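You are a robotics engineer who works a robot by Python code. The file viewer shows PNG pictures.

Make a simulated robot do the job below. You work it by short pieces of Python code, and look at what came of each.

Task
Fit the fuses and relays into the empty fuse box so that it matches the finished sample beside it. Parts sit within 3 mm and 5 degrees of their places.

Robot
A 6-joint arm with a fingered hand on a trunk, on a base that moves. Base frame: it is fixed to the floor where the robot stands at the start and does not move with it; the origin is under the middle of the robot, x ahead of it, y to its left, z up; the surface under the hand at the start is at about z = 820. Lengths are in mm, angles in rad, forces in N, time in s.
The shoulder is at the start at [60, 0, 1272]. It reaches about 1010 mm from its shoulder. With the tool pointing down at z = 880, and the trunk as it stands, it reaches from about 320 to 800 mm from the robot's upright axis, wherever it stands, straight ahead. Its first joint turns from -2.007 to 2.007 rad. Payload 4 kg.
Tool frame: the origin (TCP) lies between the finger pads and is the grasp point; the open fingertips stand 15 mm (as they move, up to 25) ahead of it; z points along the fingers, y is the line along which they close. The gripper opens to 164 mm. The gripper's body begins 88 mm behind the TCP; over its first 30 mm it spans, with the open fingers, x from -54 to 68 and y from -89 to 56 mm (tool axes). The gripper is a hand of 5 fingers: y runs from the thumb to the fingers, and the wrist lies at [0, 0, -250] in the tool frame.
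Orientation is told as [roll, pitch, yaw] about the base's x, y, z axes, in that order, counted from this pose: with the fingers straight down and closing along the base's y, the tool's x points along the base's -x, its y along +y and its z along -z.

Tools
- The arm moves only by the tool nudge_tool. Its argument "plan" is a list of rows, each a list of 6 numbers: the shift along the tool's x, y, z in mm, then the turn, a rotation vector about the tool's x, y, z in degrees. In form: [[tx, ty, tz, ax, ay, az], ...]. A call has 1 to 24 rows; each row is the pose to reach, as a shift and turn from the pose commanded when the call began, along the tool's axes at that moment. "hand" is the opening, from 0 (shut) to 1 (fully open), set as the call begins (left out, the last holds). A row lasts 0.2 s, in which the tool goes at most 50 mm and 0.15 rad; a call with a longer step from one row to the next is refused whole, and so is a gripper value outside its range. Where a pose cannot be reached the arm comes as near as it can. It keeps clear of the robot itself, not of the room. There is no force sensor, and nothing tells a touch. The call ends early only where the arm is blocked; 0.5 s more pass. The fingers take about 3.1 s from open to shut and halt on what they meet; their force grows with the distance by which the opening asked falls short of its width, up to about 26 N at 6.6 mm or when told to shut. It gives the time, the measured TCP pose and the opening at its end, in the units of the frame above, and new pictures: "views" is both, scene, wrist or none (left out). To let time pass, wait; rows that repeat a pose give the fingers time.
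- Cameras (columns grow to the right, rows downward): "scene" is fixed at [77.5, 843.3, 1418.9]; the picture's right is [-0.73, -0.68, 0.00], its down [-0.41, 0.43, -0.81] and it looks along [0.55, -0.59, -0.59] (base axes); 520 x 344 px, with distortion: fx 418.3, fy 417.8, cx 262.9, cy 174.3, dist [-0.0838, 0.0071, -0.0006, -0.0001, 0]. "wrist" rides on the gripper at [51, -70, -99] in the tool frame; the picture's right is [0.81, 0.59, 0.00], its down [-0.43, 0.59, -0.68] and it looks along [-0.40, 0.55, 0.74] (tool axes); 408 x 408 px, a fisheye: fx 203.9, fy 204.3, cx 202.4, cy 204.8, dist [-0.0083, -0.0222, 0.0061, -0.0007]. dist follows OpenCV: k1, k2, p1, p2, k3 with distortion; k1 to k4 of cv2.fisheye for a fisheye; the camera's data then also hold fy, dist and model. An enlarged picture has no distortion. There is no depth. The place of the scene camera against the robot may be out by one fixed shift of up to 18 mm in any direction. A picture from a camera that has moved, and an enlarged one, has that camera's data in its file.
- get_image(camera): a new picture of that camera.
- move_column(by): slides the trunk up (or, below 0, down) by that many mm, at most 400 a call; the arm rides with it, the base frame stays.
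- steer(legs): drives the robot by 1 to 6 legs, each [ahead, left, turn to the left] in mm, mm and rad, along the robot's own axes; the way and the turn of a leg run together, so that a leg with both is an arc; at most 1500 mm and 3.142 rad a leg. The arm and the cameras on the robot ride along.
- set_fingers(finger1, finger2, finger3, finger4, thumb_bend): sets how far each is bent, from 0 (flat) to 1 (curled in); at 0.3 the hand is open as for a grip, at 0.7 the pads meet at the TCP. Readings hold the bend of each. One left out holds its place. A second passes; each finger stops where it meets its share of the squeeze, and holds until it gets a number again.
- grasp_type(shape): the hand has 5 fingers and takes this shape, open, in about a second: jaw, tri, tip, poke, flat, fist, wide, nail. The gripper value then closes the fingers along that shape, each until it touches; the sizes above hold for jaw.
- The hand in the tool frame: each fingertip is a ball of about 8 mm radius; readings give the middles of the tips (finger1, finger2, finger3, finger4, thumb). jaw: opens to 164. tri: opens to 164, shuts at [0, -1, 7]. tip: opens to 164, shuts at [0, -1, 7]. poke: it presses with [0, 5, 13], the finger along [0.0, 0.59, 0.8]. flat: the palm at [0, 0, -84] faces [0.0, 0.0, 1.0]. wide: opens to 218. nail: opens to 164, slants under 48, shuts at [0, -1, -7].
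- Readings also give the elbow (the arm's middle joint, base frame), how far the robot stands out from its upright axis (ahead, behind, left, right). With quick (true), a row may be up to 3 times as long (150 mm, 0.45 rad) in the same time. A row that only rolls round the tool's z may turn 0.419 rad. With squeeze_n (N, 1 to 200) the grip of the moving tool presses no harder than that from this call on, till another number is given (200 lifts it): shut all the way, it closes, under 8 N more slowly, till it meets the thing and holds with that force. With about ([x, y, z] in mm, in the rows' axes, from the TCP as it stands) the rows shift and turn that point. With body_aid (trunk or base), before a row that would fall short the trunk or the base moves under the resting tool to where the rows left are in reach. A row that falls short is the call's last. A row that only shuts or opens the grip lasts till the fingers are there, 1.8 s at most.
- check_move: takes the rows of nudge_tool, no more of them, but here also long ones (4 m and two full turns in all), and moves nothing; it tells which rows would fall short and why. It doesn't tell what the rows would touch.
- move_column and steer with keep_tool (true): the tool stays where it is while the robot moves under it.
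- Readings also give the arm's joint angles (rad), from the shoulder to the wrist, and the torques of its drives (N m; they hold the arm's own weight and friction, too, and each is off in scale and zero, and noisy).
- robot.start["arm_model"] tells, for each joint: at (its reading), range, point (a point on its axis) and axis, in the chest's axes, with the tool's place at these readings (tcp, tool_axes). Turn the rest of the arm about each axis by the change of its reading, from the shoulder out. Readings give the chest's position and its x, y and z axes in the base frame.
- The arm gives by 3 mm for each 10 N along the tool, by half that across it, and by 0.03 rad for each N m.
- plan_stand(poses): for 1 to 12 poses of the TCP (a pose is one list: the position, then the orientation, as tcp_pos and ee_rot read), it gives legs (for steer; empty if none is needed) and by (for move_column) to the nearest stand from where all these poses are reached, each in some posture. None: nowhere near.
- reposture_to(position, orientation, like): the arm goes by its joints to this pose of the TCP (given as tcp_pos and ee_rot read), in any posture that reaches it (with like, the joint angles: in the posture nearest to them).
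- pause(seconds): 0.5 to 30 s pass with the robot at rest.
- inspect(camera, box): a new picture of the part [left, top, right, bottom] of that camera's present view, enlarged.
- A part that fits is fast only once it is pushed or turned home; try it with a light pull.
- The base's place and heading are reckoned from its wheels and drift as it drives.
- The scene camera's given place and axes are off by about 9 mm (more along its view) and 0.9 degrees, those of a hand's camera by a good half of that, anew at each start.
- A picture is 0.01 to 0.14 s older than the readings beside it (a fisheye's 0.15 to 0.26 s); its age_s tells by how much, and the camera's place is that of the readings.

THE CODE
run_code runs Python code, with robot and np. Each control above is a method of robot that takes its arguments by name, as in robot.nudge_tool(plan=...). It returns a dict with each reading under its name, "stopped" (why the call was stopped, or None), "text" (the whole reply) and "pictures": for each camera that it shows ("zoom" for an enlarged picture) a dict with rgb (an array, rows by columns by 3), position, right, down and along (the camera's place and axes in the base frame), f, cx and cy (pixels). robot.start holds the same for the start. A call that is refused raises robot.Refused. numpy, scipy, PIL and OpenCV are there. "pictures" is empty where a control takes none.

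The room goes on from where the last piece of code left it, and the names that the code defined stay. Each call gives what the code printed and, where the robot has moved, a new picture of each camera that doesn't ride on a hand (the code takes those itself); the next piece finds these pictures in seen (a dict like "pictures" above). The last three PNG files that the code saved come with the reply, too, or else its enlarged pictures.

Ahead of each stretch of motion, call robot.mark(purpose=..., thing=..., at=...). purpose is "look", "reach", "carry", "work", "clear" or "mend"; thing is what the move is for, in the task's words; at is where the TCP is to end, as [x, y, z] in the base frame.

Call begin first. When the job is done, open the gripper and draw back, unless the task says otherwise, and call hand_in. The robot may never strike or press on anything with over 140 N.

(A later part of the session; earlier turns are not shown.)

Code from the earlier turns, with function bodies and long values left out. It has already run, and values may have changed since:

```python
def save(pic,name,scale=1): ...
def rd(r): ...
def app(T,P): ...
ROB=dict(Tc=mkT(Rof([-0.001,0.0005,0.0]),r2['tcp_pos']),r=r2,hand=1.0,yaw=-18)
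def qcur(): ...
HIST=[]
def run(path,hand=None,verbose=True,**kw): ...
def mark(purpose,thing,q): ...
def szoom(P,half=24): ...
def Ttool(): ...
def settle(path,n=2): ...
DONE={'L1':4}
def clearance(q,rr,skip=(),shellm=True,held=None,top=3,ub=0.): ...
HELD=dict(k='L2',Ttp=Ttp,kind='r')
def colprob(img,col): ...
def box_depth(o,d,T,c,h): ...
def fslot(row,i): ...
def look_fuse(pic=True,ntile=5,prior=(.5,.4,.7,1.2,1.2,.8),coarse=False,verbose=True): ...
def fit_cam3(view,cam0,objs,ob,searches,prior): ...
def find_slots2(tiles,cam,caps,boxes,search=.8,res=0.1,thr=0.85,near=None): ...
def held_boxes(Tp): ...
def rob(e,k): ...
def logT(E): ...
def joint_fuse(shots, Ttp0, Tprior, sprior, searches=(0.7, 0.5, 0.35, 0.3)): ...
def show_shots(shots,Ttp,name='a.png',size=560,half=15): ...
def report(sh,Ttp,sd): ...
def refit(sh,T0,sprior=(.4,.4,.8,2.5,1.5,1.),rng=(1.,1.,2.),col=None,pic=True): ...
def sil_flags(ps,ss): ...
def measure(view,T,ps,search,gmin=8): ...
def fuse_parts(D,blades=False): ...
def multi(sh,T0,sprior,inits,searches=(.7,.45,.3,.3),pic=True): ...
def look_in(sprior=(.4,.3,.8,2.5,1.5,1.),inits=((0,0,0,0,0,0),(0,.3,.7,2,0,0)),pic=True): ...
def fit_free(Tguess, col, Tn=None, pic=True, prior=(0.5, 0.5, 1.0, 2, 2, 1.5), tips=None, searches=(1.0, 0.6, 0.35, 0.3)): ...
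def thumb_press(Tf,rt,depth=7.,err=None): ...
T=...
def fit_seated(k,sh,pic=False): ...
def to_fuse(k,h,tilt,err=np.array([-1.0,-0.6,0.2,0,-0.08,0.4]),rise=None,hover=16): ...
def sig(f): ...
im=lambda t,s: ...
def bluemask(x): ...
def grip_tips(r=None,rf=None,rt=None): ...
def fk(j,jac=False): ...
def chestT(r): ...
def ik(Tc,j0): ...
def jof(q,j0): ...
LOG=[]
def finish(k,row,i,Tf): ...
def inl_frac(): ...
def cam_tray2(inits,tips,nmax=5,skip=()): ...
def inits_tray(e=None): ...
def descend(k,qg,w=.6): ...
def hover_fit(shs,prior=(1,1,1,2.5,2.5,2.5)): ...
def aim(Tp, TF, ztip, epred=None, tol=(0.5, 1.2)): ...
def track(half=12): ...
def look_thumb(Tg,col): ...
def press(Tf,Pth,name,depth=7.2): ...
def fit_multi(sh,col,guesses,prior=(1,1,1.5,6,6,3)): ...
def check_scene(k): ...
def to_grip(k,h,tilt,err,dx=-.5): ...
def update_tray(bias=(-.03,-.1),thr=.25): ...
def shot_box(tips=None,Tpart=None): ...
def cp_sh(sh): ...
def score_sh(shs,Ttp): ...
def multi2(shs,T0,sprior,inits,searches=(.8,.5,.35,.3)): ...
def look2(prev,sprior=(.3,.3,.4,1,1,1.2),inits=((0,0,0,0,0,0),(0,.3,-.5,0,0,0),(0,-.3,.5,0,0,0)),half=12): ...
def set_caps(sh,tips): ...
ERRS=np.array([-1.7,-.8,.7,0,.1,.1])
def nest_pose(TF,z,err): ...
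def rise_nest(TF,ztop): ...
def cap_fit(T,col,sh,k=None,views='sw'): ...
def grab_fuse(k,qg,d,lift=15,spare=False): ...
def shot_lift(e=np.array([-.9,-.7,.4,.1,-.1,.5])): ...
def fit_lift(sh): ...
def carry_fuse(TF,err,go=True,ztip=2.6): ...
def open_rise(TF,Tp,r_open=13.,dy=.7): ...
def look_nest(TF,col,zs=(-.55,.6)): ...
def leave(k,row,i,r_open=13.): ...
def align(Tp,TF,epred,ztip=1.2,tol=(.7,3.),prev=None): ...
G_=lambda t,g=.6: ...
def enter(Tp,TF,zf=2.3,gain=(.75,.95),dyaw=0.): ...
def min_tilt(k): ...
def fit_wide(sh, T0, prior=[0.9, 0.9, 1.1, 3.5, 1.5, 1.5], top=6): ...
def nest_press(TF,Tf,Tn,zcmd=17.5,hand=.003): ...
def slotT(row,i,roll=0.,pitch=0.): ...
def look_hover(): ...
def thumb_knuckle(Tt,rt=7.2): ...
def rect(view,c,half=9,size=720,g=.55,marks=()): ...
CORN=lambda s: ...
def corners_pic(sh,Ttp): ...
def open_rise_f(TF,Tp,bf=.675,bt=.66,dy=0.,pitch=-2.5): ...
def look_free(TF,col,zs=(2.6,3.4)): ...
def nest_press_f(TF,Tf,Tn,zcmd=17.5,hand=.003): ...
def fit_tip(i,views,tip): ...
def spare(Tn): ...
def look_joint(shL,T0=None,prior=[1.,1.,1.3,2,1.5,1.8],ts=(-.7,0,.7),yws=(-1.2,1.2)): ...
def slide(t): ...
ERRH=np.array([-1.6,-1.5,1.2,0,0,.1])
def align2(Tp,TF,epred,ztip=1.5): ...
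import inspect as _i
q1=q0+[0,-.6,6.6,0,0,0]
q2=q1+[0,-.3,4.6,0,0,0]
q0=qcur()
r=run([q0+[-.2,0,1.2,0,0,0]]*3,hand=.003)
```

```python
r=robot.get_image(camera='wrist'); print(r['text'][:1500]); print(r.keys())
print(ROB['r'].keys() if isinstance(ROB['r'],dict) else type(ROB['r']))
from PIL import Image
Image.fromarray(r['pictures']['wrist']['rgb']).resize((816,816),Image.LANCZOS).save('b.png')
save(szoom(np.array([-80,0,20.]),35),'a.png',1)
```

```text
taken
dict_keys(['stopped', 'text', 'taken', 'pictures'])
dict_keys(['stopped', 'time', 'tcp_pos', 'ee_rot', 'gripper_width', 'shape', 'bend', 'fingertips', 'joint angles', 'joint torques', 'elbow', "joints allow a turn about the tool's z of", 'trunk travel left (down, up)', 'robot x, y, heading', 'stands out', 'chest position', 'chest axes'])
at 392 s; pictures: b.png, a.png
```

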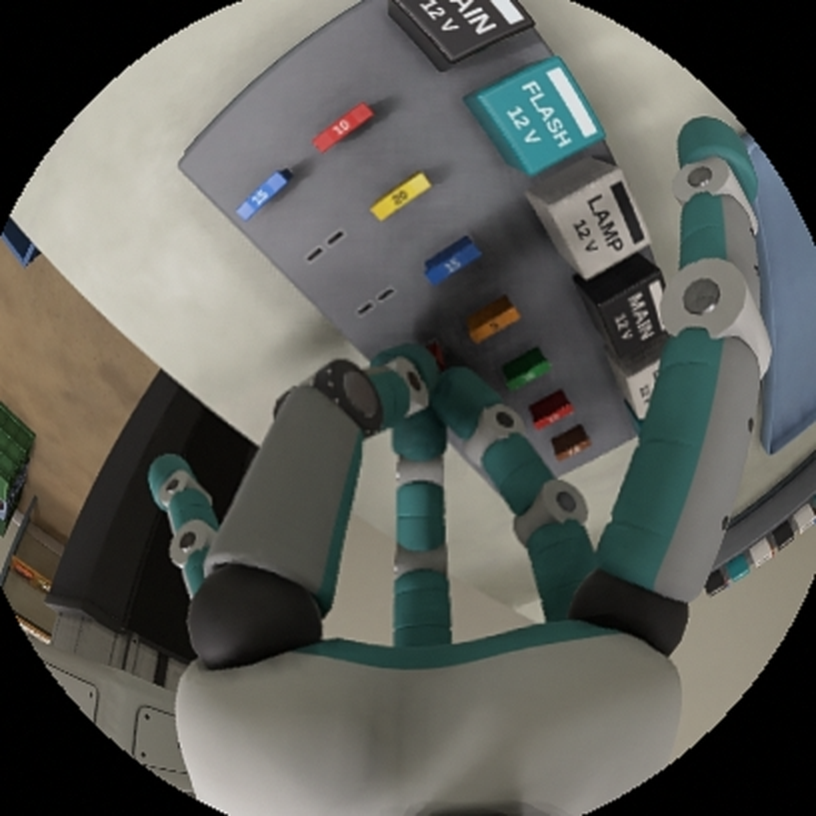

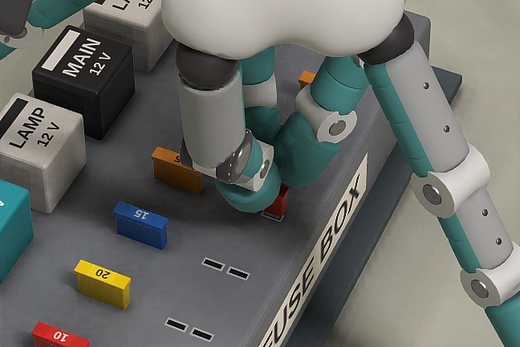

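```python
np.set_printoptions(linewidth=200)
for j,(qc_,qm_,r_) in enumerate(HIST):
    if r_['gripper_width']<1.5 and qc_[0]<-30 and qc_[2]<40:
        p=HIST[j-1]
        print('t=%.0f'%r_['time'],'prev',np.round(p[1][:3],1),'w',p[2]['gripper_width'],'cmd',np.round(qc_[:3],1),'read',np.round(qm_,1),r_['fingertips'][1:3],r_['fingertips'][4],r_['bend'],r_['shape'])
```

```text
t=236 prev [-48.9  -0.3  30. ] w 10.2 cmd [-45.9   0.2  17.5] read [ -47.2    0.7   24.4 -181.7    0.1    0.1] [[6.9, 6.2, 8.0], [-4.8, 7.0, 11.4]] [0.1, -4.3, 6.2] [0.08, 0.68, 0.66, 0.12, 0.7] tri
t=257 prev [-46.9 -57.2  29.8] w 9.2 cmd [-46.5 -55.9  17.5] read [ -47.4  -56.4   24.1 -178.8    0.1   -0.1] [[6.0, 7.8, 10.1], [-6.9, 6.6, 8.2]] [0.1, -3.3, 4.7] [0.07, 0.67, 0.68, 0.12, 0.7] tri
t=276 prev [-48.2 -84.7  30. ] w 10.3 cmd [-45.9 -83.7  17.5] read [ -46.9  -85.6   23.4 -180.7   -0.4   -0.2] [[6.0, 5.0, 9.9], [-6.3, 5.0, 9.6]] [-1.1, -4.0, 5.5] [0.14, 0.67, 0.67, 0.14, 0.7] tri
t=298 prev [-47.6  26.4  29.7] w 9.0 cmd [-46.1  28.5  17.5] read [ -47.7   28.    23.  -179.     0.1   -0.2] [[5.5, 6.6, 8.8], [-6.0, 6.9, 7.9]] [-0.9, -3.0, 5.2] [0.12, 0.68, 0.68, 0.12, 0.7] tri
t=321 prev [-80.4 -85.6  30.9] w 99.3 cmd [-79.  -84.1  17.5] read [ -79.4  -84.9   22.8 -179.3   -0.1   -2.9] [[6.3, 5.4, 9.1], [-5.3, 6.1, 9.9]] [-0.4, -4.2, 4.7] [0.11, 0.68, 0.68, 0.12, 0.7] tri
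t=344 prev [-80.5 -57.8  31.7] w 99.6 cmd [-78.5 -55.3  17.5] read [ -78.7  -57.2   22.8 -180.7   -0.4   -2.6] [[4.5, 6.0, 10.4], [-7.5, 6.1, 7.7]] [-0.6, -4.2, 5.4] [0.13, 0.67, 0.69, 0.13, 0.7] tri
t=368 prev [-79.9 -27.6  31. ] w 99.2 cmd [-79.3 -27.4  17.5] read [ -80.8  -28.9   23.5 -180.5   -0.3   -2.8] [[6.7, 5.3, 9.4], [-4.1, 3.6, 10.7]] [0.3, -5.1, 5.1] [0.15, 0.68, 0.67, 0.12, 0.7] tri
t=388 prev [-79.9  -0.9  31.4] w 98.9 cmd [-79.    1.1  17.5] read [ -79.3   -0.4   24.5 -180.4   -0.    -3. ] [[4.0, 4.4, 9.8], [-7.8, 4.7, 9.5]] [-1.2, -6.3, 4.9] [0.14, 0.67, 0.68, 0.13, 0.69] tri
t=389 prev [-79.3  -0.4  24.5] w 0.0 cmd [-79.    0.5  24.1] read [ -78.6   -1.6   24.7 -180.5   -0.3   -2.6] [[2.7, 3.7, 8.8], [-7.4, 4.3, 7.8]] [0.5, -6.4, 4.1] [0.18, 0.69, 0.69, 0.18, 0.69] tri
t=392 prev [-80.5  -1.5  29.6] w 17.3 cmd [-79.2   0.2  29.9] read [ -79.4   -2.1   30.1 -180.5   -0.3   -2.6] [[5.9, 7.5, 10.8], [-7.0, 7.1, 10.8]] [0.3, -6.7, 6.8] [0.0, 0.66, 0.66, 0.08, 0.7] tri
at 392 s; pictures: none, as the robot has not moved
```

```python
q0=qcur(); q1=q0.copy(); q1[:3]=[-79.3,-.5,17.5]
path=np.array([q0+(q1-q0)*np.array([a,a,s,0,0,0]) for a,s in((.6,.1),(1,.34),(1,.62),(1,.87),(1,1))])
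r=run(settle(path,2)); print(r['fingertips'],r['bend'],r['joint torques'])
Tf,shF=look_nest(fslot(1,3),'red')
```

```text
t=394.0 rows=7 cmd [ -79.3    -0.5    17.5  -180.33    0.05   -2.83] read-cmd [ 0.04 -0.67  6.12 -0.19 -0.08 -0.16] w 0.0
[[103.9, -33.8, -2.6], [5.9, 5.7, 11.3], [-7.1, 5.7, 7.3], [-103.9, -32.4, -2.6], [-0.9, -2.8, 6.4]] [0.13, 0.66, 0.68, 0.14, 0.7] [1.71, -12.41, -0.18, -2.4, 0.26, 0.27, -0.18]
  slots 4 ['red1', 'yellow2', 'blue3', 'blue2', 'orange2', 'green1'] ['22/29', '62/66', '21/31', '57/74', '65/74', '21/75', 'slot rms 0.52'] scene slots 2 [ 0.02 -0.06] hand [-0.34 -0.51  7.52 -0.23 -0.07  0.21]
  hand z 25.02
   94 p=[-80.12   0.34  -0.47] yaw=-0.25 pitch=0.90 roll=-3.64 [53, 41] [53, 41]
   90 p=[-80.13   0.39  -0.44] yaw=-0.33 pitch=0.96 roll=-2.90 [53, 38] [52, 38]
at 394 s; pictures: scene, a.png
```

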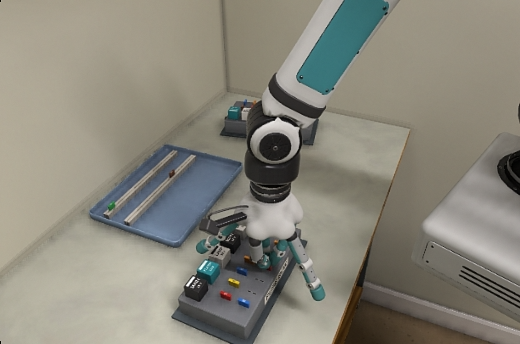

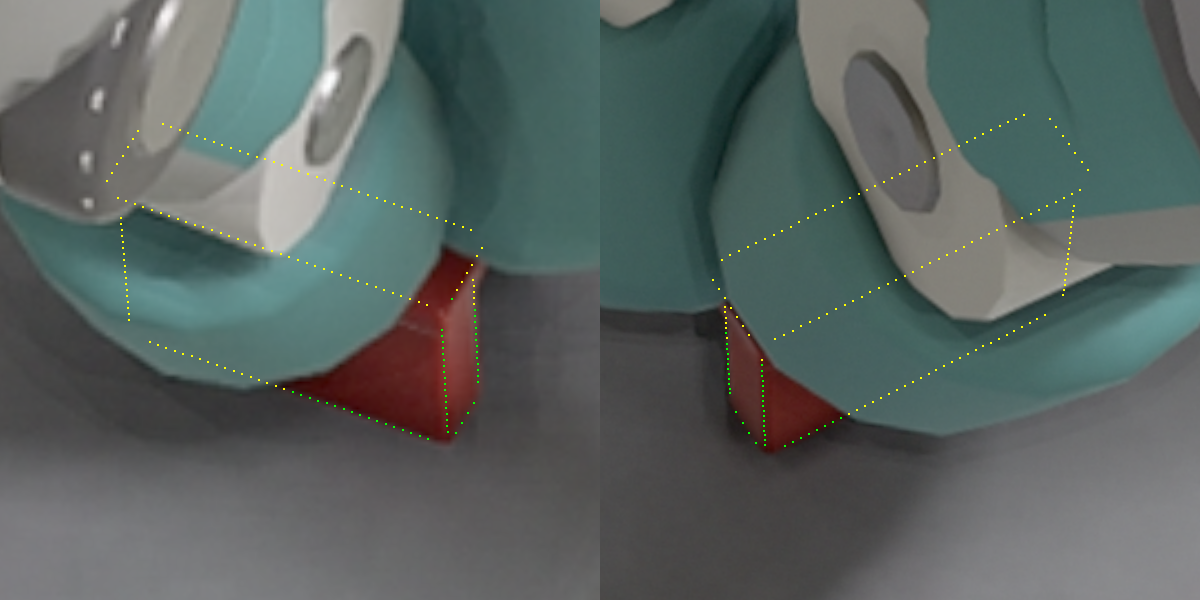

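```python
if leave('red3',1,3):
    ROB['err']=ERRS.copy(); update_tray()
    qg,d=to_grip('brown1',9.5,0.,np.array([-.5,-1.,.2,0,-.1,.45]),dx=-.3)
    print(qg,d)
    print(clearance(qg,8,ub=.2,skip=('brown1','rail1')))
```

```text
t=395.3 rows=6 cmd [ -79.3    -0.5    52.   -180.33    0.05   -2.83] read-cmd [-1.17 -0.8   0.02 -0.08 -0.3   0.25] w 10.2
  slots 4 ['red1', 'yellow2', 'blue3', 'blue2', 'L2', 'F2'] ['21/25', '65/65', '23/32', '49/73', '149/154', '121/136', 'slot rms 0.48'] scene slots 2 [ 0.02 -0.06] hand [-1.85 -1.93 -2.67 -0.15 -0.16  0.24]
   red top [-80.31   0.18  11.98] p=[-80.25   0.17  -0.29] yaw=0.13 pitch=-0.29 roll=-0.06 [113, 66] [112, 59] [0.05 0.08 0.08]
   green1 top [-48.   -28.    11.75] p=[-48.   -28.    -0.52] yaw=0.00 pitch=0.00 roll=0.00 [0] [0] [0.3 0.3 1.5]
   orange2 top [-48.11  -0.16  11.78] p=[-48.07  -0.05  -0.49] yaw=0.51 pitch=-0.18 roll=0.52 [62] [62] [0.14 0.26 0.35]
   blue2 top [-47.79  27.97  11.81] p=[-47.92  28.06  -0.46] yaw=-0.28 pitch=0.60 roll=0.42 [130] [130] [0.15 0.25 0.32]
   yellow1 top [-80.18 -28.05  11.75] p=[-80.16 -28.05  -0.52] yaw=0.10 pitch=-0.11 roll=0.04 [74] [73] [0.12 0.27 0.32]
  SEATED
  tray shift [ 0.33  0.07 -0.09] 2 max res 0.17
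   brown1 in place [-0.02  0.19 -0.  ] [90] [83]
19 [(10.1, 'brown1'), (12.0, 'L1')] [(0.1, 'rail1'), (3.2, 'brown1'), (11.7, 'table')] every row is in reach
t=399.2 rows=19 cmd [ 253.98 -188.35  -14.13  -88.34    0.1    -0.45] read-cmd [ 0.24 -0.76 -0.29  0.07 -0.26 -0.08] w 17.5
   [[111.4, -35.5, -8.9], [8.9, 13.8, 5.8], [-10.1, 13.1, 7.4], [-111.5, -37.0, -11.1], [-0.2, -17.3, 5.9]] [-0.286, 1.161, 0.0, 0.923, 0.0, 1.047, -0.054]
   ['brown1'] ['55/61', '134/134', '146/147'] 0.98 1 true-cmd [ 0.07 -1.59  0.27 -0.21 -0.35 -0.06]
   brown1 in place [-0.05  0.14 -0.  ] [68] [58]
  off the planned grip [ 0.57 -0.59  0.07 -0.21 -0.25 -0.51]
[ 253.48489825 -189.35358992  -13.93        -88.33760556    0.            0.        ] [ 0.57225734 -0.58603033  0.0682749  -0.20699599 -0.25157989 -0.51115806]
[(11.5, 'table'), (11.9, 'rimC'), (25.3, 'rail2')]
at 399 s; pictures: scene, a.png
```

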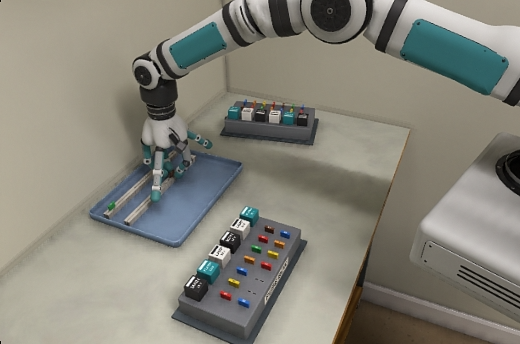

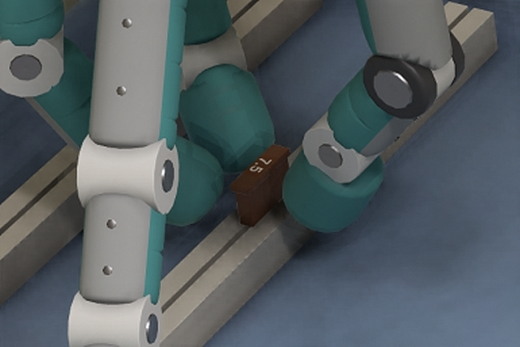

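```python
d=np.array([.5,0,0,0,0,0.])
grab_fuse('brown1',qg,d,spare=True); shL=shot_lift(); Tp=fit_lift(shL); shL=HELD['sh']
```

```text
t=400.3 rows=1 cmd [ 253.98 -188.35  -14.13  -88.34    0.1    -0.45] read-cmd [ 0.24 -0.77 -0.49  0.07 -0.26 -0.08] w 2.9
   [[5.8, 7.1, 6.4], [-5.2, 6.0, 6.7]] [0.2, -8.2, 6.0] [0.09, 0.7, 0.7, 0.08, 0.69]
   [[5.8, 6.0, 5.9], [-5.2, 5.7, 6.0]] [0.4, -7.7, 4.3] [0.09, 0.7, 0.7, 0.0, 0.69]
t=402.8 rows=7 cmd [ 253.98 -188.35    0.87  -88.34    0.1    -0.45] read-cmd [-1.27 -1.53 -0.79  0.07 -0.26 -0.08] w 96.5
   [[5.8, 6.0, 5.9], [-5.2, 5.7, 6.0]] [0.4, -7.7, 4.3] [0.09, 0.7, 0.7, 0.0, 0.69]
  tray shift [-0.04 -0.16  0.  ] 1 max res 0.00
  roll from tips 6.9
  coarse [-0.3 -0.7 -2.3 -0.   0.  -0. ] [ 1.4 -1.3  0.2]
   61.6 p=[ -0.71  -1.49 -13.25] yaw=179.72 pitch=-2.32 roll=1.11 ['61/62 46/47']
   42.3 p=[  0.39  -1.3  -13.38] yaw=175.87 pitch=2.08 roll=0.39 ['49/54 38/45']
   41.5 p=[  0.51  -1.37 -13.38] yaw=176.22 pitch=2.35 roll=0.87 ['46/49 35/40']
   41.3 p=[  0.49  -1.28 -13.43] yaw=175.85 pitch=2.31 roll=0.52 ['47/51 38/43']
  in hand p=[ -0.71  -1.49 -13.25] yaw=179.72 pitch=-2.32 roll=1.11 [0.18 0.35 0.46 0.28 0.37 0.48] 61/62 46/47
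  part p=[ 251.48 -188.52  -11.9 ] yaw=91.47 pitch=-2.18 roll=0.87 tips [[251.25, -183.53, -18.21], [251.49, -193.02, -18.58]] true-cmd [-1.06 -0.81  0.48  0.08 -0.23  0.21]
at 403 s; pictures: scene, a.png
```

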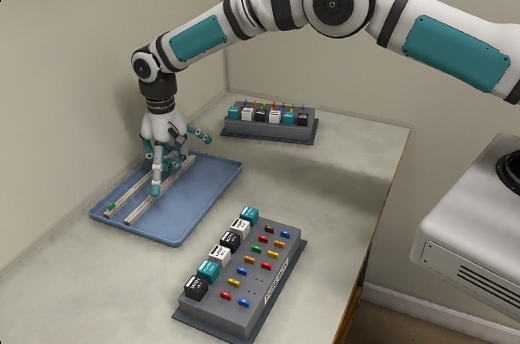

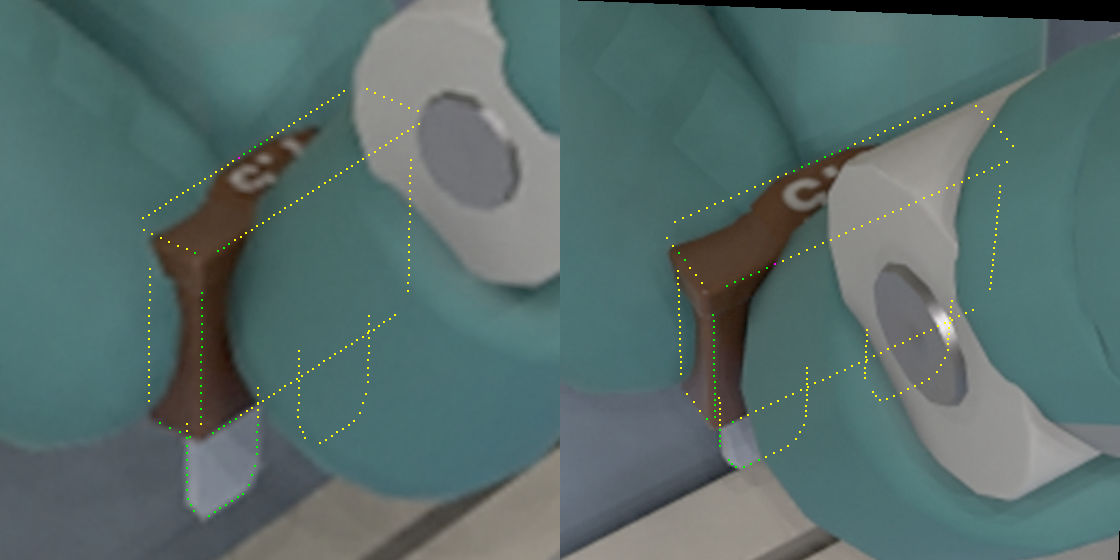

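```python
print(ROB['r']['fingertips'],ROB['r']['bend'])
for ro,pi in((-3.8,-4.),(-3.8,-4.6)):
    TF=slotT(1,2,ro,pi); carry_fuse(TF,ERRH,go=False)
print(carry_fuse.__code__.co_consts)
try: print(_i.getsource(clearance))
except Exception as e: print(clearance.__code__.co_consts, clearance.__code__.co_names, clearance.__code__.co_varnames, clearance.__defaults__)
```

```text
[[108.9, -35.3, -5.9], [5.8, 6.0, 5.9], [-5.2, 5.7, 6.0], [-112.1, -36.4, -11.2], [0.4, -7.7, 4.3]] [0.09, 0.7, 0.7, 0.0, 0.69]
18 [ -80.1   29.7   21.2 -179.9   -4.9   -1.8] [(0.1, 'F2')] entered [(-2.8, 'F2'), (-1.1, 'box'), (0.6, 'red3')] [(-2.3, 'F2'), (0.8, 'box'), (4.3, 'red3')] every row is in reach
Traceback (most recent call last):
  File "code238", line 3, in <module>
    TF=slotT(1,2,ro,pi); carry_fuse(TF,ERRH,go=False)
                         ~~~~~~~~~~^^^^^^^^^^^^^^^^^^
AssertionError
at 403 s; pictures: scene
```

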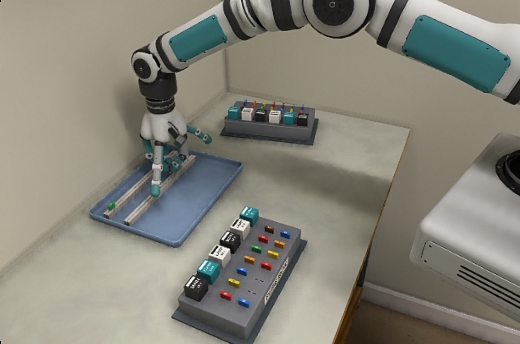

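```python
r=robot.set_fingers(finger1=0); ROB['r']=rd(r); print(r['fingertips'],r['bend'])
try:
    for ro,pi in((-3.8,-4.),(-3.8,-4.6)):
        TF=slotT(1,2,ro,pi); carry_fuse(TF,ERRH,go=False)
except AssertionError: print('assert')
```

```text
[[110.3, -35.9, -8.7], [5.8, 6.0, 5.9], [-5.2, 5.7, 6.0], [-112.1, -36.4, -11.2], [0.4, -7.7, 4.3]] [0.0, 0.7, 0.7, 0.0, 0.69]
18 [ -80.1   29.7   21.2 -179.9   -4.9   -1.8] [(4.3, 'red3')] entered [(-1.1, 'box'), (0.6, 'red3'), (4.2, 'F2')] [(0.8, 'box'), (4.3, 'red3'), (4.7, 'F2')] every row is in reach
18 [ -80.4   29.7   21.1 -179.9   -4.9   -2.4] [(4.3, 'red3')] entered [(-1.1, 'box'), (0.6, 'red3'), (4.5, 'F2')] [(0.8, 'box'), (4.3, 'red3'), (5.0, 'F2')] every row is in reach
at 404 s; pictures: scene
```

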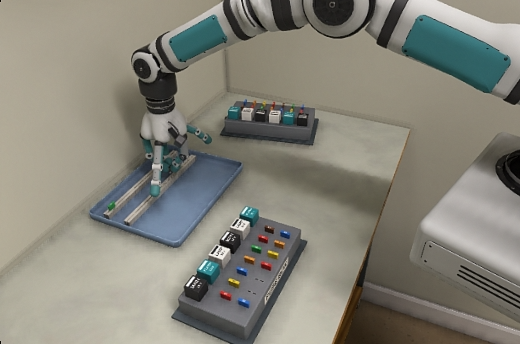

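```python
TF=slotT(1,2,-3.8,-4.)
carry_fuse(TF,ERRH); Tp=look_joint(shL)
```

```text
18 [ -80.1   29.7   21.2 -179.9   -4.9   -1.8] [(4.3, 'red3')] entered [(-1.1, 'box'), (0.6, 'red3'), (4.2, 'F2')] [(0.8, 'box'), (4.3, 'red3'), (4.7, 'F2')] every row is in reach
t=407.4 rows=18 cmd [ -80.13   29.75   21.16 -179.86   -4.91   -1.78] read-cmd [-2.38 -0.11 -1.04  0.41 -0.18 -0.05] w 100.6
[0.0, 0.7, 0.7, 0.0, 0.69] [[111.5, -35.9, -9.2], [5.8, 6.0, 5.9], [-5.2, 5.7, 6.0], [-112.1, -36.4, -11.2], [0.0, -7.4, 4.9]] [-0.848, 0.454, 0.0, 2.147, -0.169, 0.565, 2.241]
  slots 2 ['red1', 'blue3', 'yellow2', 'F2', 'blue2', 'orange2'] ['63/73', '66/88', '74/74', '150/152', '68/75', '68/75', 'slot rms 0.12'] scene slots 2 [-0.04  0.1 ] hand [-1.87 -1.58  0.31  0.36 -0.02 -0.04]
   64.8 p=[ -0.56  -0.95 -13.91] yaw=179.87 pitch=-2.14 roll=1.61 ['63/63 44/46', '3/3 34/41']
   62.0 p=[ -0.57  -0.93 -13.92] yaw=179.70 pitch=-1.85 roll=1.60 ['63/63 42/43', '3/3 34/41']
   60.3 p=[ -0.56  -0.92 -13.95] yaw=179.63 pitch=-1.81 roll=1.62 ['63/63 42/45', '3/3 36/43']
   59.9 p=[ -0.93  -1.51 -12.85] yaw=-179.44 pitch=-1.78 roll=1.53 ['60/61 39/41', '4/4 28/35']
  in hand p=[ -0.56  -0.95 -13.91] yaw=179.87 pitch=-2.14 roll=1.61 [0.17 0.34 0.45 0.24 0.3  0.41] 3/3 34/41
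  part p=[-81.02  27.91   7.54] yaw=0.64 pitch=-3.93 roll=-3.32 tips [[-75.83, 27.59, 1.39], [-85.31, 27.49, 0.74]] true-cmd [-1.88 -1.6   0.29  0.36 -0.   -0.05]
at 407 s; pictures: scene, a.png
```

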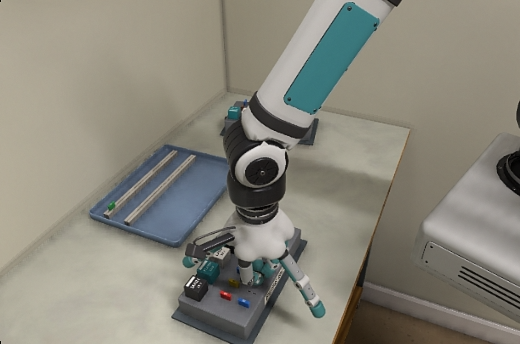

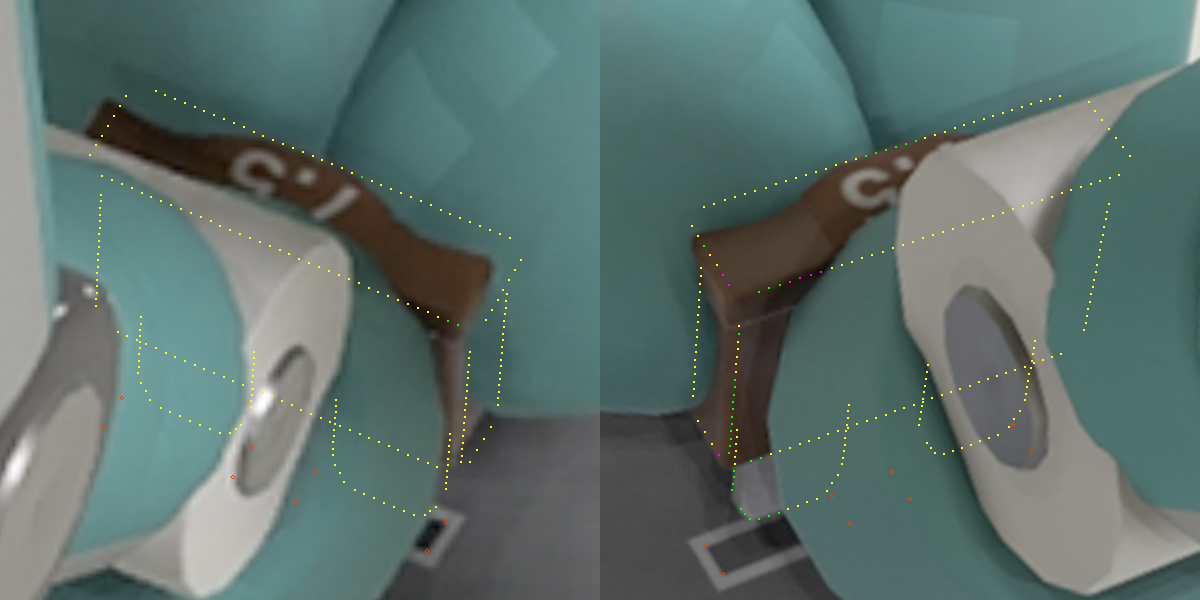

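```python
shL=HELD['shs'][0]
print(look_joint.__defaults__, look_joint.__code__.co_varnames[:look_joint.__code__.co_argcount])
Tp=look_joint(shL,ts=(-1.2,-.6,0,.6,1.2),yws=(-.8,.8),prior=[.7,.7,.9,2,1.5,1.8]); RC=corners_pic(HELD['sh'],HELD['Ttp'])
```

```text
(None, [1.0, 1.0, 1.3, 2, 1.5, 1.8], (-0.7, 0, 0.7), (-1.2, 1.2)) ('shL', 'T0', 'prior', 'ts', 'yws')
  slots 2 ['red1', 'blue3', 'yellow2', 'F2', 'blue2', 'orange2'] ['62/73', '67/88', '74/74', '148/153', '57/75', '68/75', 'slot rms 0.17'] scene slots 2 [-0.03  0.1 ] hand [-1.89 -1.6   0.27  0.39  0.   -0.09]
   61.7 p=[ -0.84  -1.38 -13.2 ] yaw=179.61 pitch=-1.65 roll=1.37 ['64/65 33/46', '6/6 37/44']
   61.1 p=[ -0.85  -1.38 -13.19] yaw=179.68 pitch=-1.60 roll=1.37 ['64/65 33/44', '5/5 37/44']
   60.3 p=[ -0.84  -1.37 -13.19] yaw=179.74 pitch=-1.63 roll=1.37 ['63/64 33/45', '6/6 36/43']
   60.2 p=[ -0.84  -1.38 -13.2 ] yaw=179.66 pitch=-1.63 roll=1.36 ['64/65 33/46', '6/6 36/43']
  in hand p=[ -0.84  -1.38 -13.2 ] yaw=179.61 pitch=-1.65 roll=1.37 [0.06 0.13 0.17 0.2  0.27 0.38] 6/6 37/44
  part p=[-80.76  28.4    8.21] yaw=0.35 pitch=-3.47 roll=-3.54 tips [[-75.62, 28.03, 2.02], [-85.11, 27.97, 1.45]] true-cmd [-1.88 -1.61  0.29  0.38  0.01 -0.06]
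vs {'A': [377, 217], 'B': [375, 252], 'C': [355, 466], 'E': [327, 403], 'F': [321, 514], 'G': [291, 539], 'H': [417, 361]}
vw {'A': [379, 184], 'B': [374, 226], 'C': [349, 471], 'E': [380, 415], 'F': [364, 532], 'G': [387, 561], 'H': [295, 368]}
at 407 s; pictures: a.png
```

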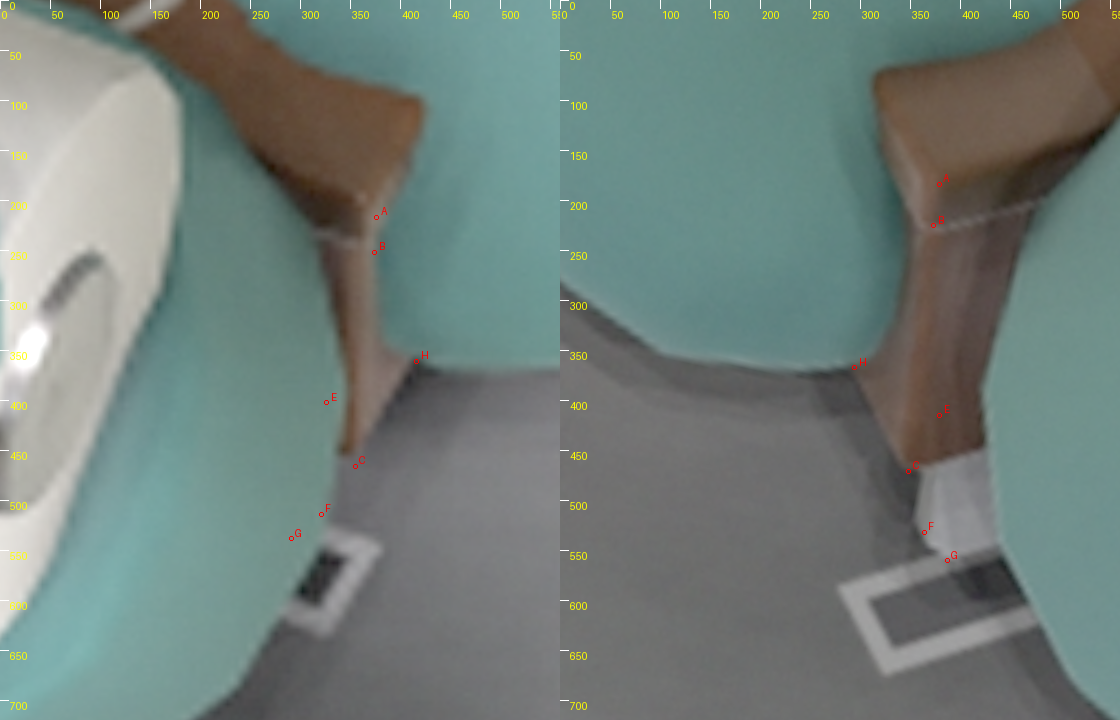

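```python
Tp=enter(Tp,TF,zf=2.1,gain=(.3,1.))
```

```text
[ 0.11 -0.  ] -9.31
t=409.3 rows=9 cmd [ -80.02   29.61   11.85 -179.86   -4.91   -1.78] read-cmd [-1.03 -1.29  2.97  0.41 -0.18 -0.05] w 109.1
[[118.2, -38.0, -15.7], [5.8, 6.0, 5.9], [-5.2, 5.7, 6.0], [-112.1, -36.4, -11.2], [0.0, -7.4, 4.9]] [2.63, -18.83, -0.58, -5.79, 0.22, -0.06, -0.24]
  slots 2 ['red1', 'blue3', 'yellow2', 'F2', 'blue2', 'orange2'] ['61/73', '59/88', '74/74', '137/138', '67/75', '70/75', 'slot rms 0.10'] scene slots 2 [-0.02  0.1 ] hand [-1.37 -1.69  3.66  0.39  0.03 -0.13]
   7.5 p=[ -0.82  -1.38 -12.49] yaw=179.16 pitch=-1.34 roll=3.09 ['3/4 31/31']
   -8.7 p=[ -1.    -1.55 -12.34] yaw=178.00 pitch=-2.08 roll=-1.57 ['8/12 21/35']
  in hand p=[ -0.82  -1.38 -12.49] yaw=179.16 pitch=-1.34 roll=3.09 [0.09 0.18 0.22 0.49 0.57 0.5 ] 3/4 31/31
  part p=[-80.17  28.23   2.96] yaw=-0.11 pitch=-3.28 roll=-1.78 tips [[-75.05, 28.02, -3.25], [-84.54, 28.04, -3.8]] true-cmd [-1.37 -1.7   3.64  0.4   0.04 -0.15]
at 409 s; pictures: scene, a.png
```

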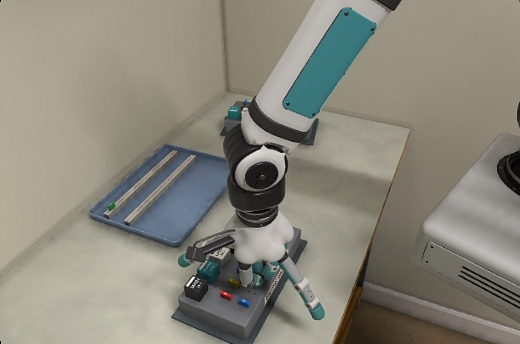

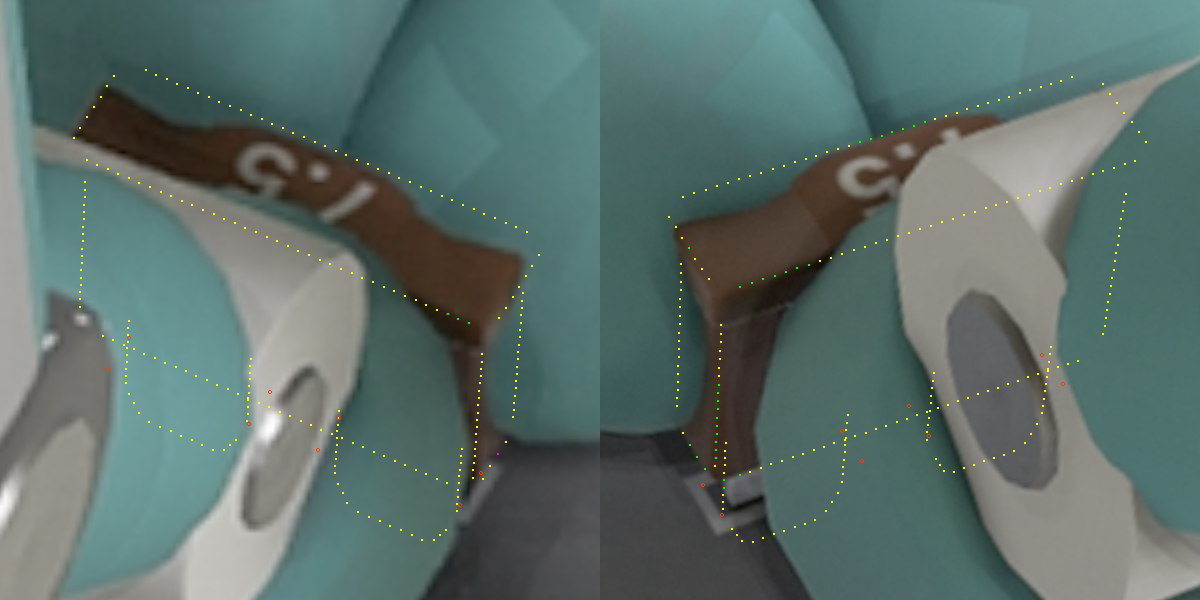

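```python
T=Ttool(); tip=app(T,ROB['r']['fingertips'][0]); print(tip, {k:np.round(v[:3,3],1) for k,v in DONE.items()} if isinstance(DONE,dict) else DONE)
save(szoom(np.array([10,62,35.]),55),'a.png',1)
r=robot.get_image(camera='wrist'); Image.fromarray(r['pictures']['wrist']['rgb']).resize((816,816),Image.LANCZOS).save('b.png')
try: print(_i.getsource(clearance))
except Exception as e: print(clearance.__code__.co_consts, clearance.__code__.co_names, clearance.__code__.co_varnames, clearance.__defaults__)
```

```text
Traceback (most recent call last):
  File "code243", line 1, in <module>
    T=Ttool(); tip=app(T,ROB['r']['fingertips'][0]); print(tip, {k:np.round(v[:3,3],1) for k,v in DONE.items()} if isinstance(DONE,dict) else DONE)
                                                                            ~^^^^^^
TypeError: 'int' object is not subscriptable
at 409 s; pictures: none, as the robot has not moved
```

```python
print(tip, DONE)
save(szoom(np.array([10,62,35.]),55),'a.png',1)
r=robot.get_image(camera='wrist'); Image.fromarray(r['pictures']['wrist']['rgb']).resize((816,816),Image.LANCZOS).save('b.png')
```

```text
[36.27114805 68.8569446  30.74168785] {'L1': 4, 'L2': 2, 'F1': 5, 'M2': 0, 'F2': 1, 'M1': 3, 'red1': (0, 0), 'blue3': (1, 0), 'yellow2': (0, 1), 'green1': (0, 4), 'orange2': (0, 3), 'red2': (0, 5), 'brown2': (0, 6), 'blue2': (0, 2), 'blue1': (1, 6), 'orange1': (1, 5), 'yellow1': (1, 4), 'red3': (1, 3)}
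at 409 s; pictures: a.png, b.png
```

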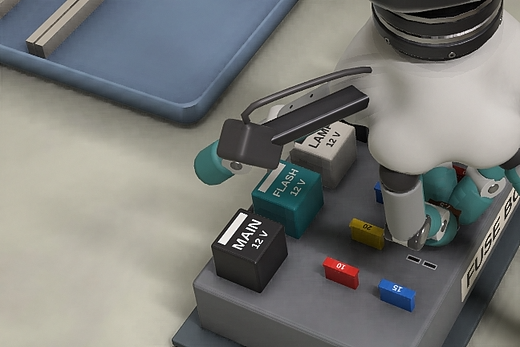

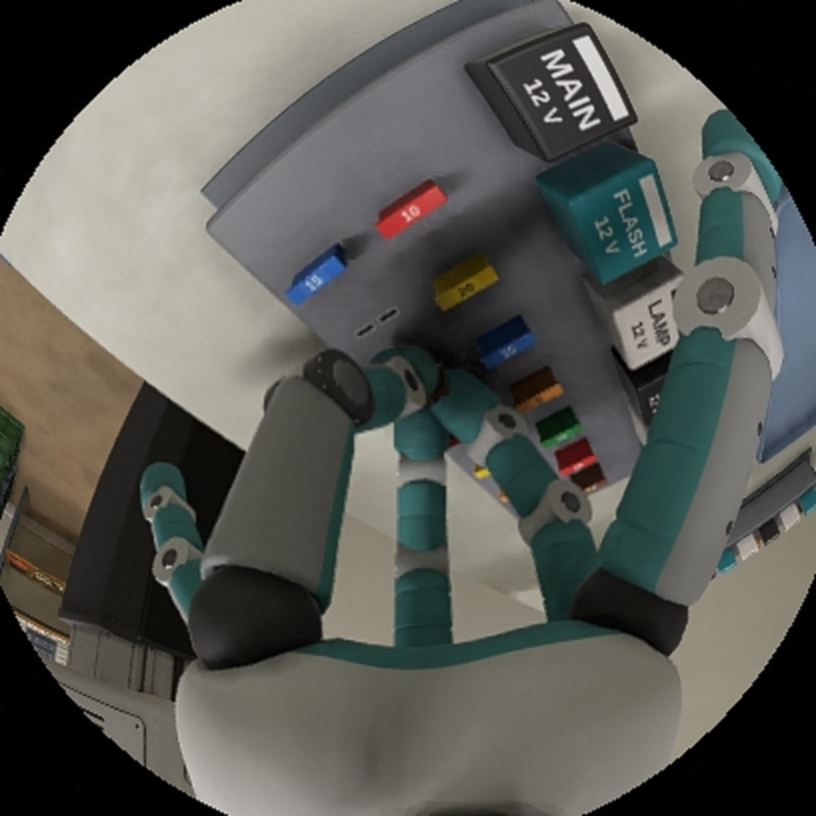

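```python
if open_rise_f(fslot(1,2),Tp,bf=.676,dy=-.8): Tf,shF=look_free(fslot(1,2),'brown',zs=(2.7,3.4))
```

```text
t=410.2 rows=2 cmd [ -80.02   29.61   15.5  -179.86   -4.91   -1.78] read-cmd [-1.25 -1.33 -0.39  0.41 -0.18  0.06] w 108.7
   [[110.6, -35.7, -9.1], [8.5, 12.2, 7.3], [-9.1, 13.0, 6.6], [-112.1, -36.4, -11.2], [-0.3, -13.4, 7.1]] [0.07, 0.67, 0.67, 0.0, 0.68]
t=413.2 rows=8 cmd [ -78.77   28.8    30.33 -179.86   -0.04   -2.35] read-cmd [-1.9  -1.87  0.99 -0.03 -0.02  0.34] w 98.6
   [[110.6, -35.7, -9.1], [8.5, 12.2, 7.3], [-9.1, 13.0, 6.6], [-112.1, -36.4, -11.2], [0.4, -16.0, 5.8]] [0.07, 0.67, 0.67, 0.0, 0.66]
  slots 2 ['red1', 'blue3', 'yellow2', 'F2', 'blue2', 'orange2'] ['52/65', '41/85', '73/73', '136/154', '70/74', '72/75', 'slot rms 0.20'] scene slots 2 [-0.04  0.1 ] hand [-1.94 -1.77  0.76  0.03  0.01 -0.07]
   159 p=[-80.2   27.97   3.1 ] yaw=0.40 pitch=-2.59 roll=-2.37 [77, 95] [71, 88]
   159 p=[-80.21  27.98   3.1 ] yaw=0.38 pitch=-2.57 roll=-2.35 [77, 95] [71, 88]
   158 p=[-80.21  27.97   3.08] yaw=0.39 pitch=-2.58 roll=-2.34 [76, 96] [70, 88]
   158 p=[-80.21  27.97   3.09] yaw=0.39 pitch=-2.59 roll=-2.35 [77, 96] [71, 87]
at 413 s; pictures: scene, a.png
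```

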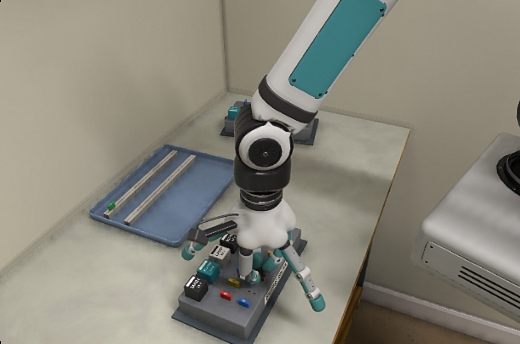

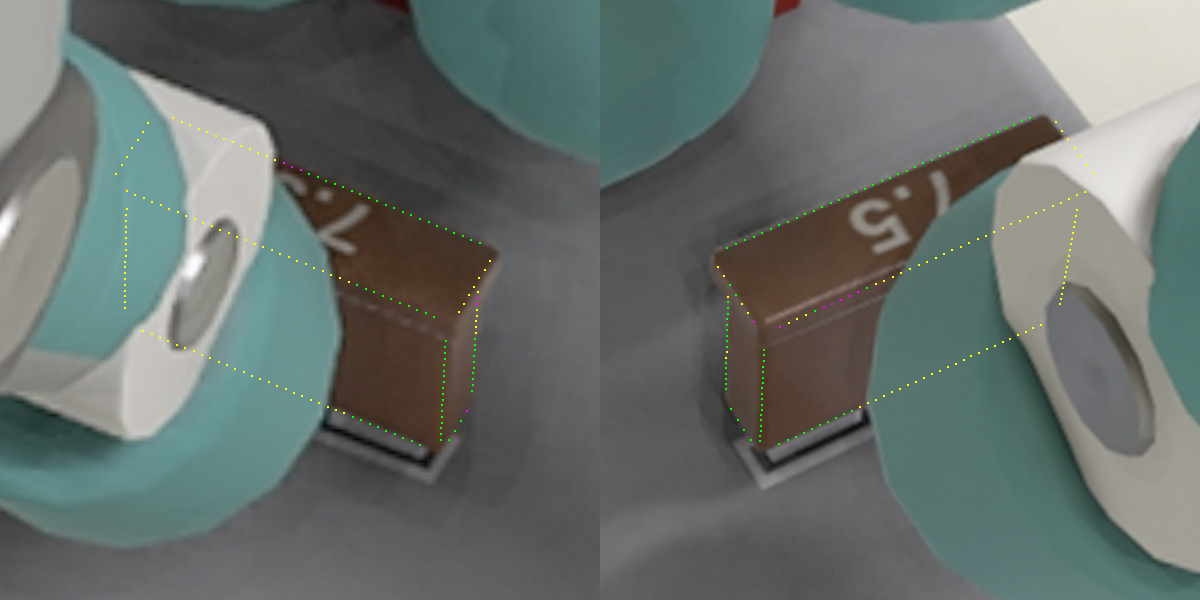

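```python
def press2(row,i,dy=-.5,dx=.8):
    S=fslot(row,i); q0=qcur(); q1=q0.copy(); q1[:3]=[S[0,3]+dx,S[1,3]+dy,17.5]
    mark('work',HELD['name'],np.array([S[0,3],S[1,3]-1.2,24,0,0,0]))
    path=np.array([q0+(q1-q0)*np.array([a,a,s,0,0,0]) for a,s in((.8,.03),(1,.14),(1,.38),(1,.65),(1,.88),(1,1))])
    r=run(settle(path,2),hand=.003); print(r['fingertips'],r['bend'],r['joint torques'])
press2(1,2,dy=-.5,dx=.9); Tf,shF=look_nest(fslot(1,2),'brown')
```

```text
t=415.3 rows=8 cmd [ -79.1    27.5    17.5  -179.86   -0.04   -2.35] read-cmd [-0.26 -1.41  5.52  0.03 -0.08 -0.  ] w 0.0
[[100.9, -32.7, -2.3], [4.9, 6.1, 11.8], [-5.8, 5.1, 8.8], [-101.0, -33.2, -1.8], [-0.9, -4.1, 4.6]] [0.17, 0.66, 0.68, 0.17, 0.7] [1.64, -15.12, -0.36, -4.36, 0.28, -0.06, -0.13]
  slots 2 ['red1', 'blue3', 'yellow2', 'blue2', 'orange2', 'F2'] ['61/65', '63/86', '73/74', '70/74', '75/75', '140/143', 'slot rms 0.17'] scene slots 2 [-0.05  0.1 ] hand [-0.72 -1.07  5.7  -0.07  0.22 -0.05]
  hand z 23.20
   87 p=[-79.9   28.25  -0.73] yaw=-0.08 pitch=1.19 roll=-3.22 [51, 37] [51, 36]
   86 p=[-79.92  28.27  -0.72] yaw=-0.16 pitch=1.38 roll=-3.07 [51, 37] [51, 35]
at 415 s; pictures: scene, a.png
```

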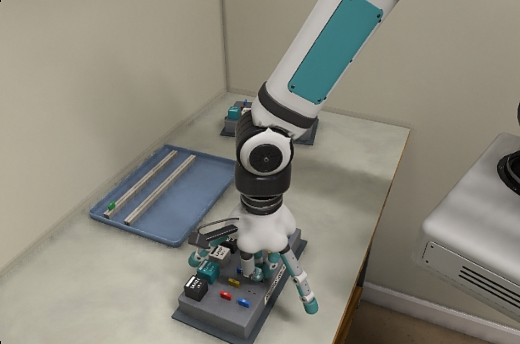

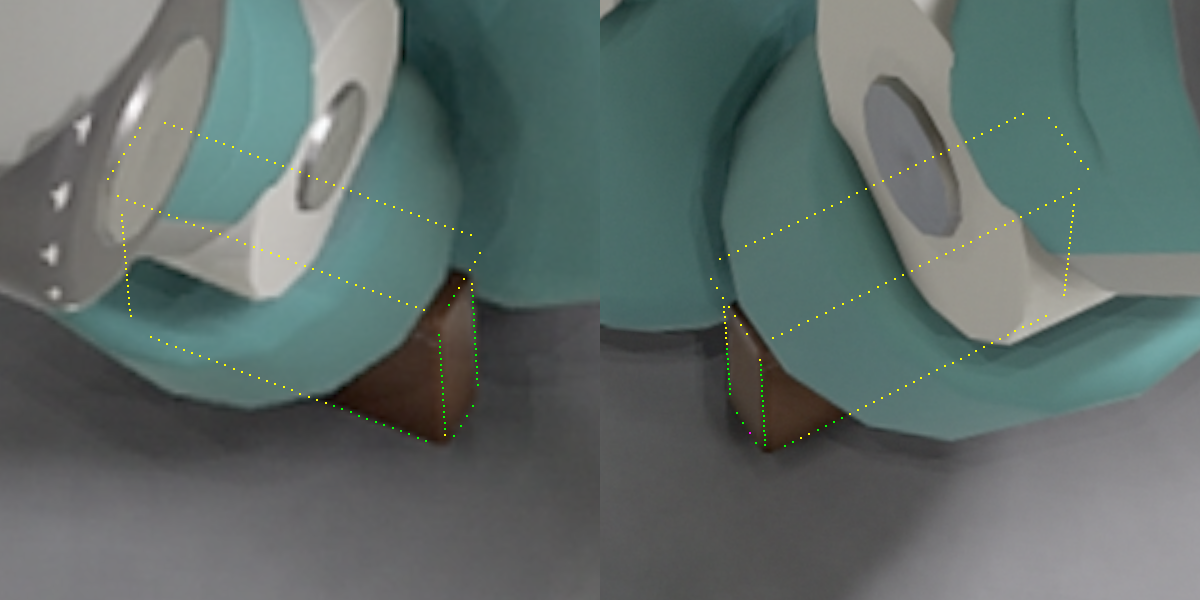

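```python
if leave('brown1',1,2):
    ROB['err']=ERRS.copy(); update_tray()
    qg,d=to_grip('green2',9.5,4.5,np.array([-.1,-.9,.1,0,-.1,.5]),dx=-.3)
    print(qg,d)
    print(clearance(qg,8,ub=.2,skip=('green2','rail2')))
```

```text
t=416.9 rows=6 cmd [ -79.1    27.5    52.   -179.86   -0.04   -2.35] read-cmd [-0.81 -0.18 -0.68  0.14 -0.24  0.23] w 10.0
  slots 2 ['red1', 'blue3', 'yellow2', 'F2', 'blue2', 'orange2'] ['58/65', '54/76', '73/73', '137/154', '42/74', '64/74', 'slot rms 0.14'] scene slots 2 [-0.04  0.1 ] hand [-1.46 -2.14  0.89 -0.06  0.08  0.13]
   brown top [-79.88  28.03  11.44] p=[-79.82  28.11  -0.82] yaw=0.36 pitch=-0.25 roll=0.33 [123, 82] [122, 60] [0.03 0.04 0.08]
   yellow2 top [-48.08  56.12  11.84] p=[-48.03  56.11  -0.43] yaw=0.29 pitch=-0.19 roll=-0.02 [140] [139] [0.15 0.24 0.33]
   orange2 top [-48.     0.    11.75] p=[-48.     0.    -0.52] yaw=0.00 pitch=0.00 roll=0.00 [0] [0] [0.3 0.3 1.5]
   blue2 top [-47.72  27.92  11.52] p=[-47.82  28.12  -0.75] yaw=0.10 pitch=0.46 roll=0.94 [33] [33] [0.17 0.26 0.43]
   red3 top [-80.07  -0.19  11.35] p=[-80.14  -0.02  -0.91] yaw=0.01 pitch=0.32 roll=0.81 [93] [90] [0.13 0.27 0.32]
  SEATED
  tray shift [-0.02 -0.17  0.  ] 1 max res 0.00
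   green2 in place [-0.04 -0.27 -0.  ] [91] [87]
19 [(11.0, 'green2'), (11.8, 'M1')] [(0.8, 'rail2'), (3.1, 'green2'), (11.1, 'table')] every row is in reach
t=421.7 rows=19 cmd [303.63 -34.89 -13.97 -88.34   0.23  -5.  ] read-cmd [-1.92 -0.37  0.23  0.18  0.03  0.13] w 17.1
   [[113.8, -35.8, -11.2], [10.3, 13.6, 6.8], [-10.8, 12.8, 7.1], [-112.7, -37.7, -10.8], [0.0, -16.8, 6.3]] [-0.492, 1.391, 0.0, 0.487, -0.01, 1.176, 0.152]
   ['green2'] ['72/73', '72/72', '37/37'] 0.99 1 true-cmd [-0.18 -0.26  1.22  0.04 -0.11  0.52]
   green2 in place [-0.01 -0.23 -0.  ] [66] [59]
  off the planned grip [-0.08  0.64  1.12  0.04 -0.01  0.02]
[303.52572519 -35.78932546 -13.86589019 -88.33760556   0.13054584  -4.49810602] [-0.07745172  0.63730278  1.12321508  0.03530231 -0.00670198  0.01873768]
[(9.4, 'rail1'), (11.7, 'table'), (16.6, 'rimD')]
at 422 s; pictures: scene, a.png
```

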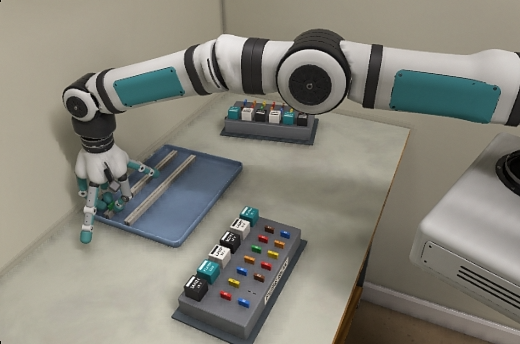

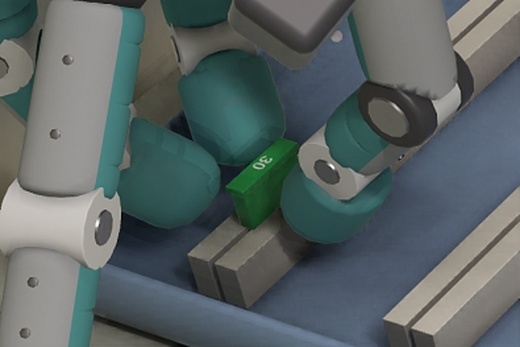

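```python
d=np.array([0,0,1.0,0,0,0.])
grab_fuse('green2',qg,d,spare=True); shL=shot_lift(); Tp=fit_lift(shL); shL=HELD['sh']
```

```text
t=423.2 rows=3 cmd [303.63 -34.89 -14.77 -88.34   0.23  -5.  ] read-cmd [-1.03 -1.19 -0.07  0.18  0.03  0.13] w 4.0
   [[5.4, 6.2, 5.6], [-6.2, 6.1, 5.1]] [-0.6, -8.3, 4.5] [0.14, 0.7, 0.7, 0.15, 0.68]
   [[5.4, 6.2, 5.6], [-6.2, 6.1, 5.1]] [-0.6, -8.3, 4.5] [0.04, 0.7, 0.7, 0.07, 0.68]
t=425.6 rows=7 cmd [303.63 -34.89   0.23 -88.34   0.23  -5.  ] read-cmd [-1.04 -0.24 -0.07  0.18  0.04  0.07] w 100.8
   [[5.4, 6.2, 5.6], [-6.2, 6.1, 5.1]] [-0.6, -8.3, 4.5] [0.03, 0.7, 0.7, 0.03, 0.68]
  tray not seen
  roll from tips 3.4
  coarse [-1.  -0.7 -2.7 -0.  -0.  -0. ] [ 2.1 -2.3 -0.6]
   54.9 p=[  0.64  -1.91 -13.26] yaw=-178.69 pitch=2.44 roll=2.02 ['54/56 43/44']
   53.3 p=[  0.7   -1.85 -13.3 ] yaw=-178.91 pitch=2.55 roll=1.89 ['53/54 41/42']
   52.4 p=[  0.7   -1.85 -13.3 ] yaw=-178.90 pitch=2.56 roll=1.90 ['52/52 41/42']
   26.7 p=[  0.57  -2.1  -13.11] yaw=-178.94 pitch=2.21 roll=2.23 ['25/30 42/46']
  in hand p=[  0.64  -1.91 -13.26] yaw=-178.69 pitch=2.44 roll=2.02 [0.17 0.33 0.42 0.33 0.29 0.44] 54/56 43/44
  part p=[302.22 -36.34 -12.41] yaw=92.97 pitch=2.38 roll=-2.71 tips [[302.29, -31.85, -19.1], [302.78, -41.33, -18.7]] true-cmd [-0.61 -0.82  0.72  0.19  0.09  0.29]
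at 426 s; pictures: scene, a.png
```

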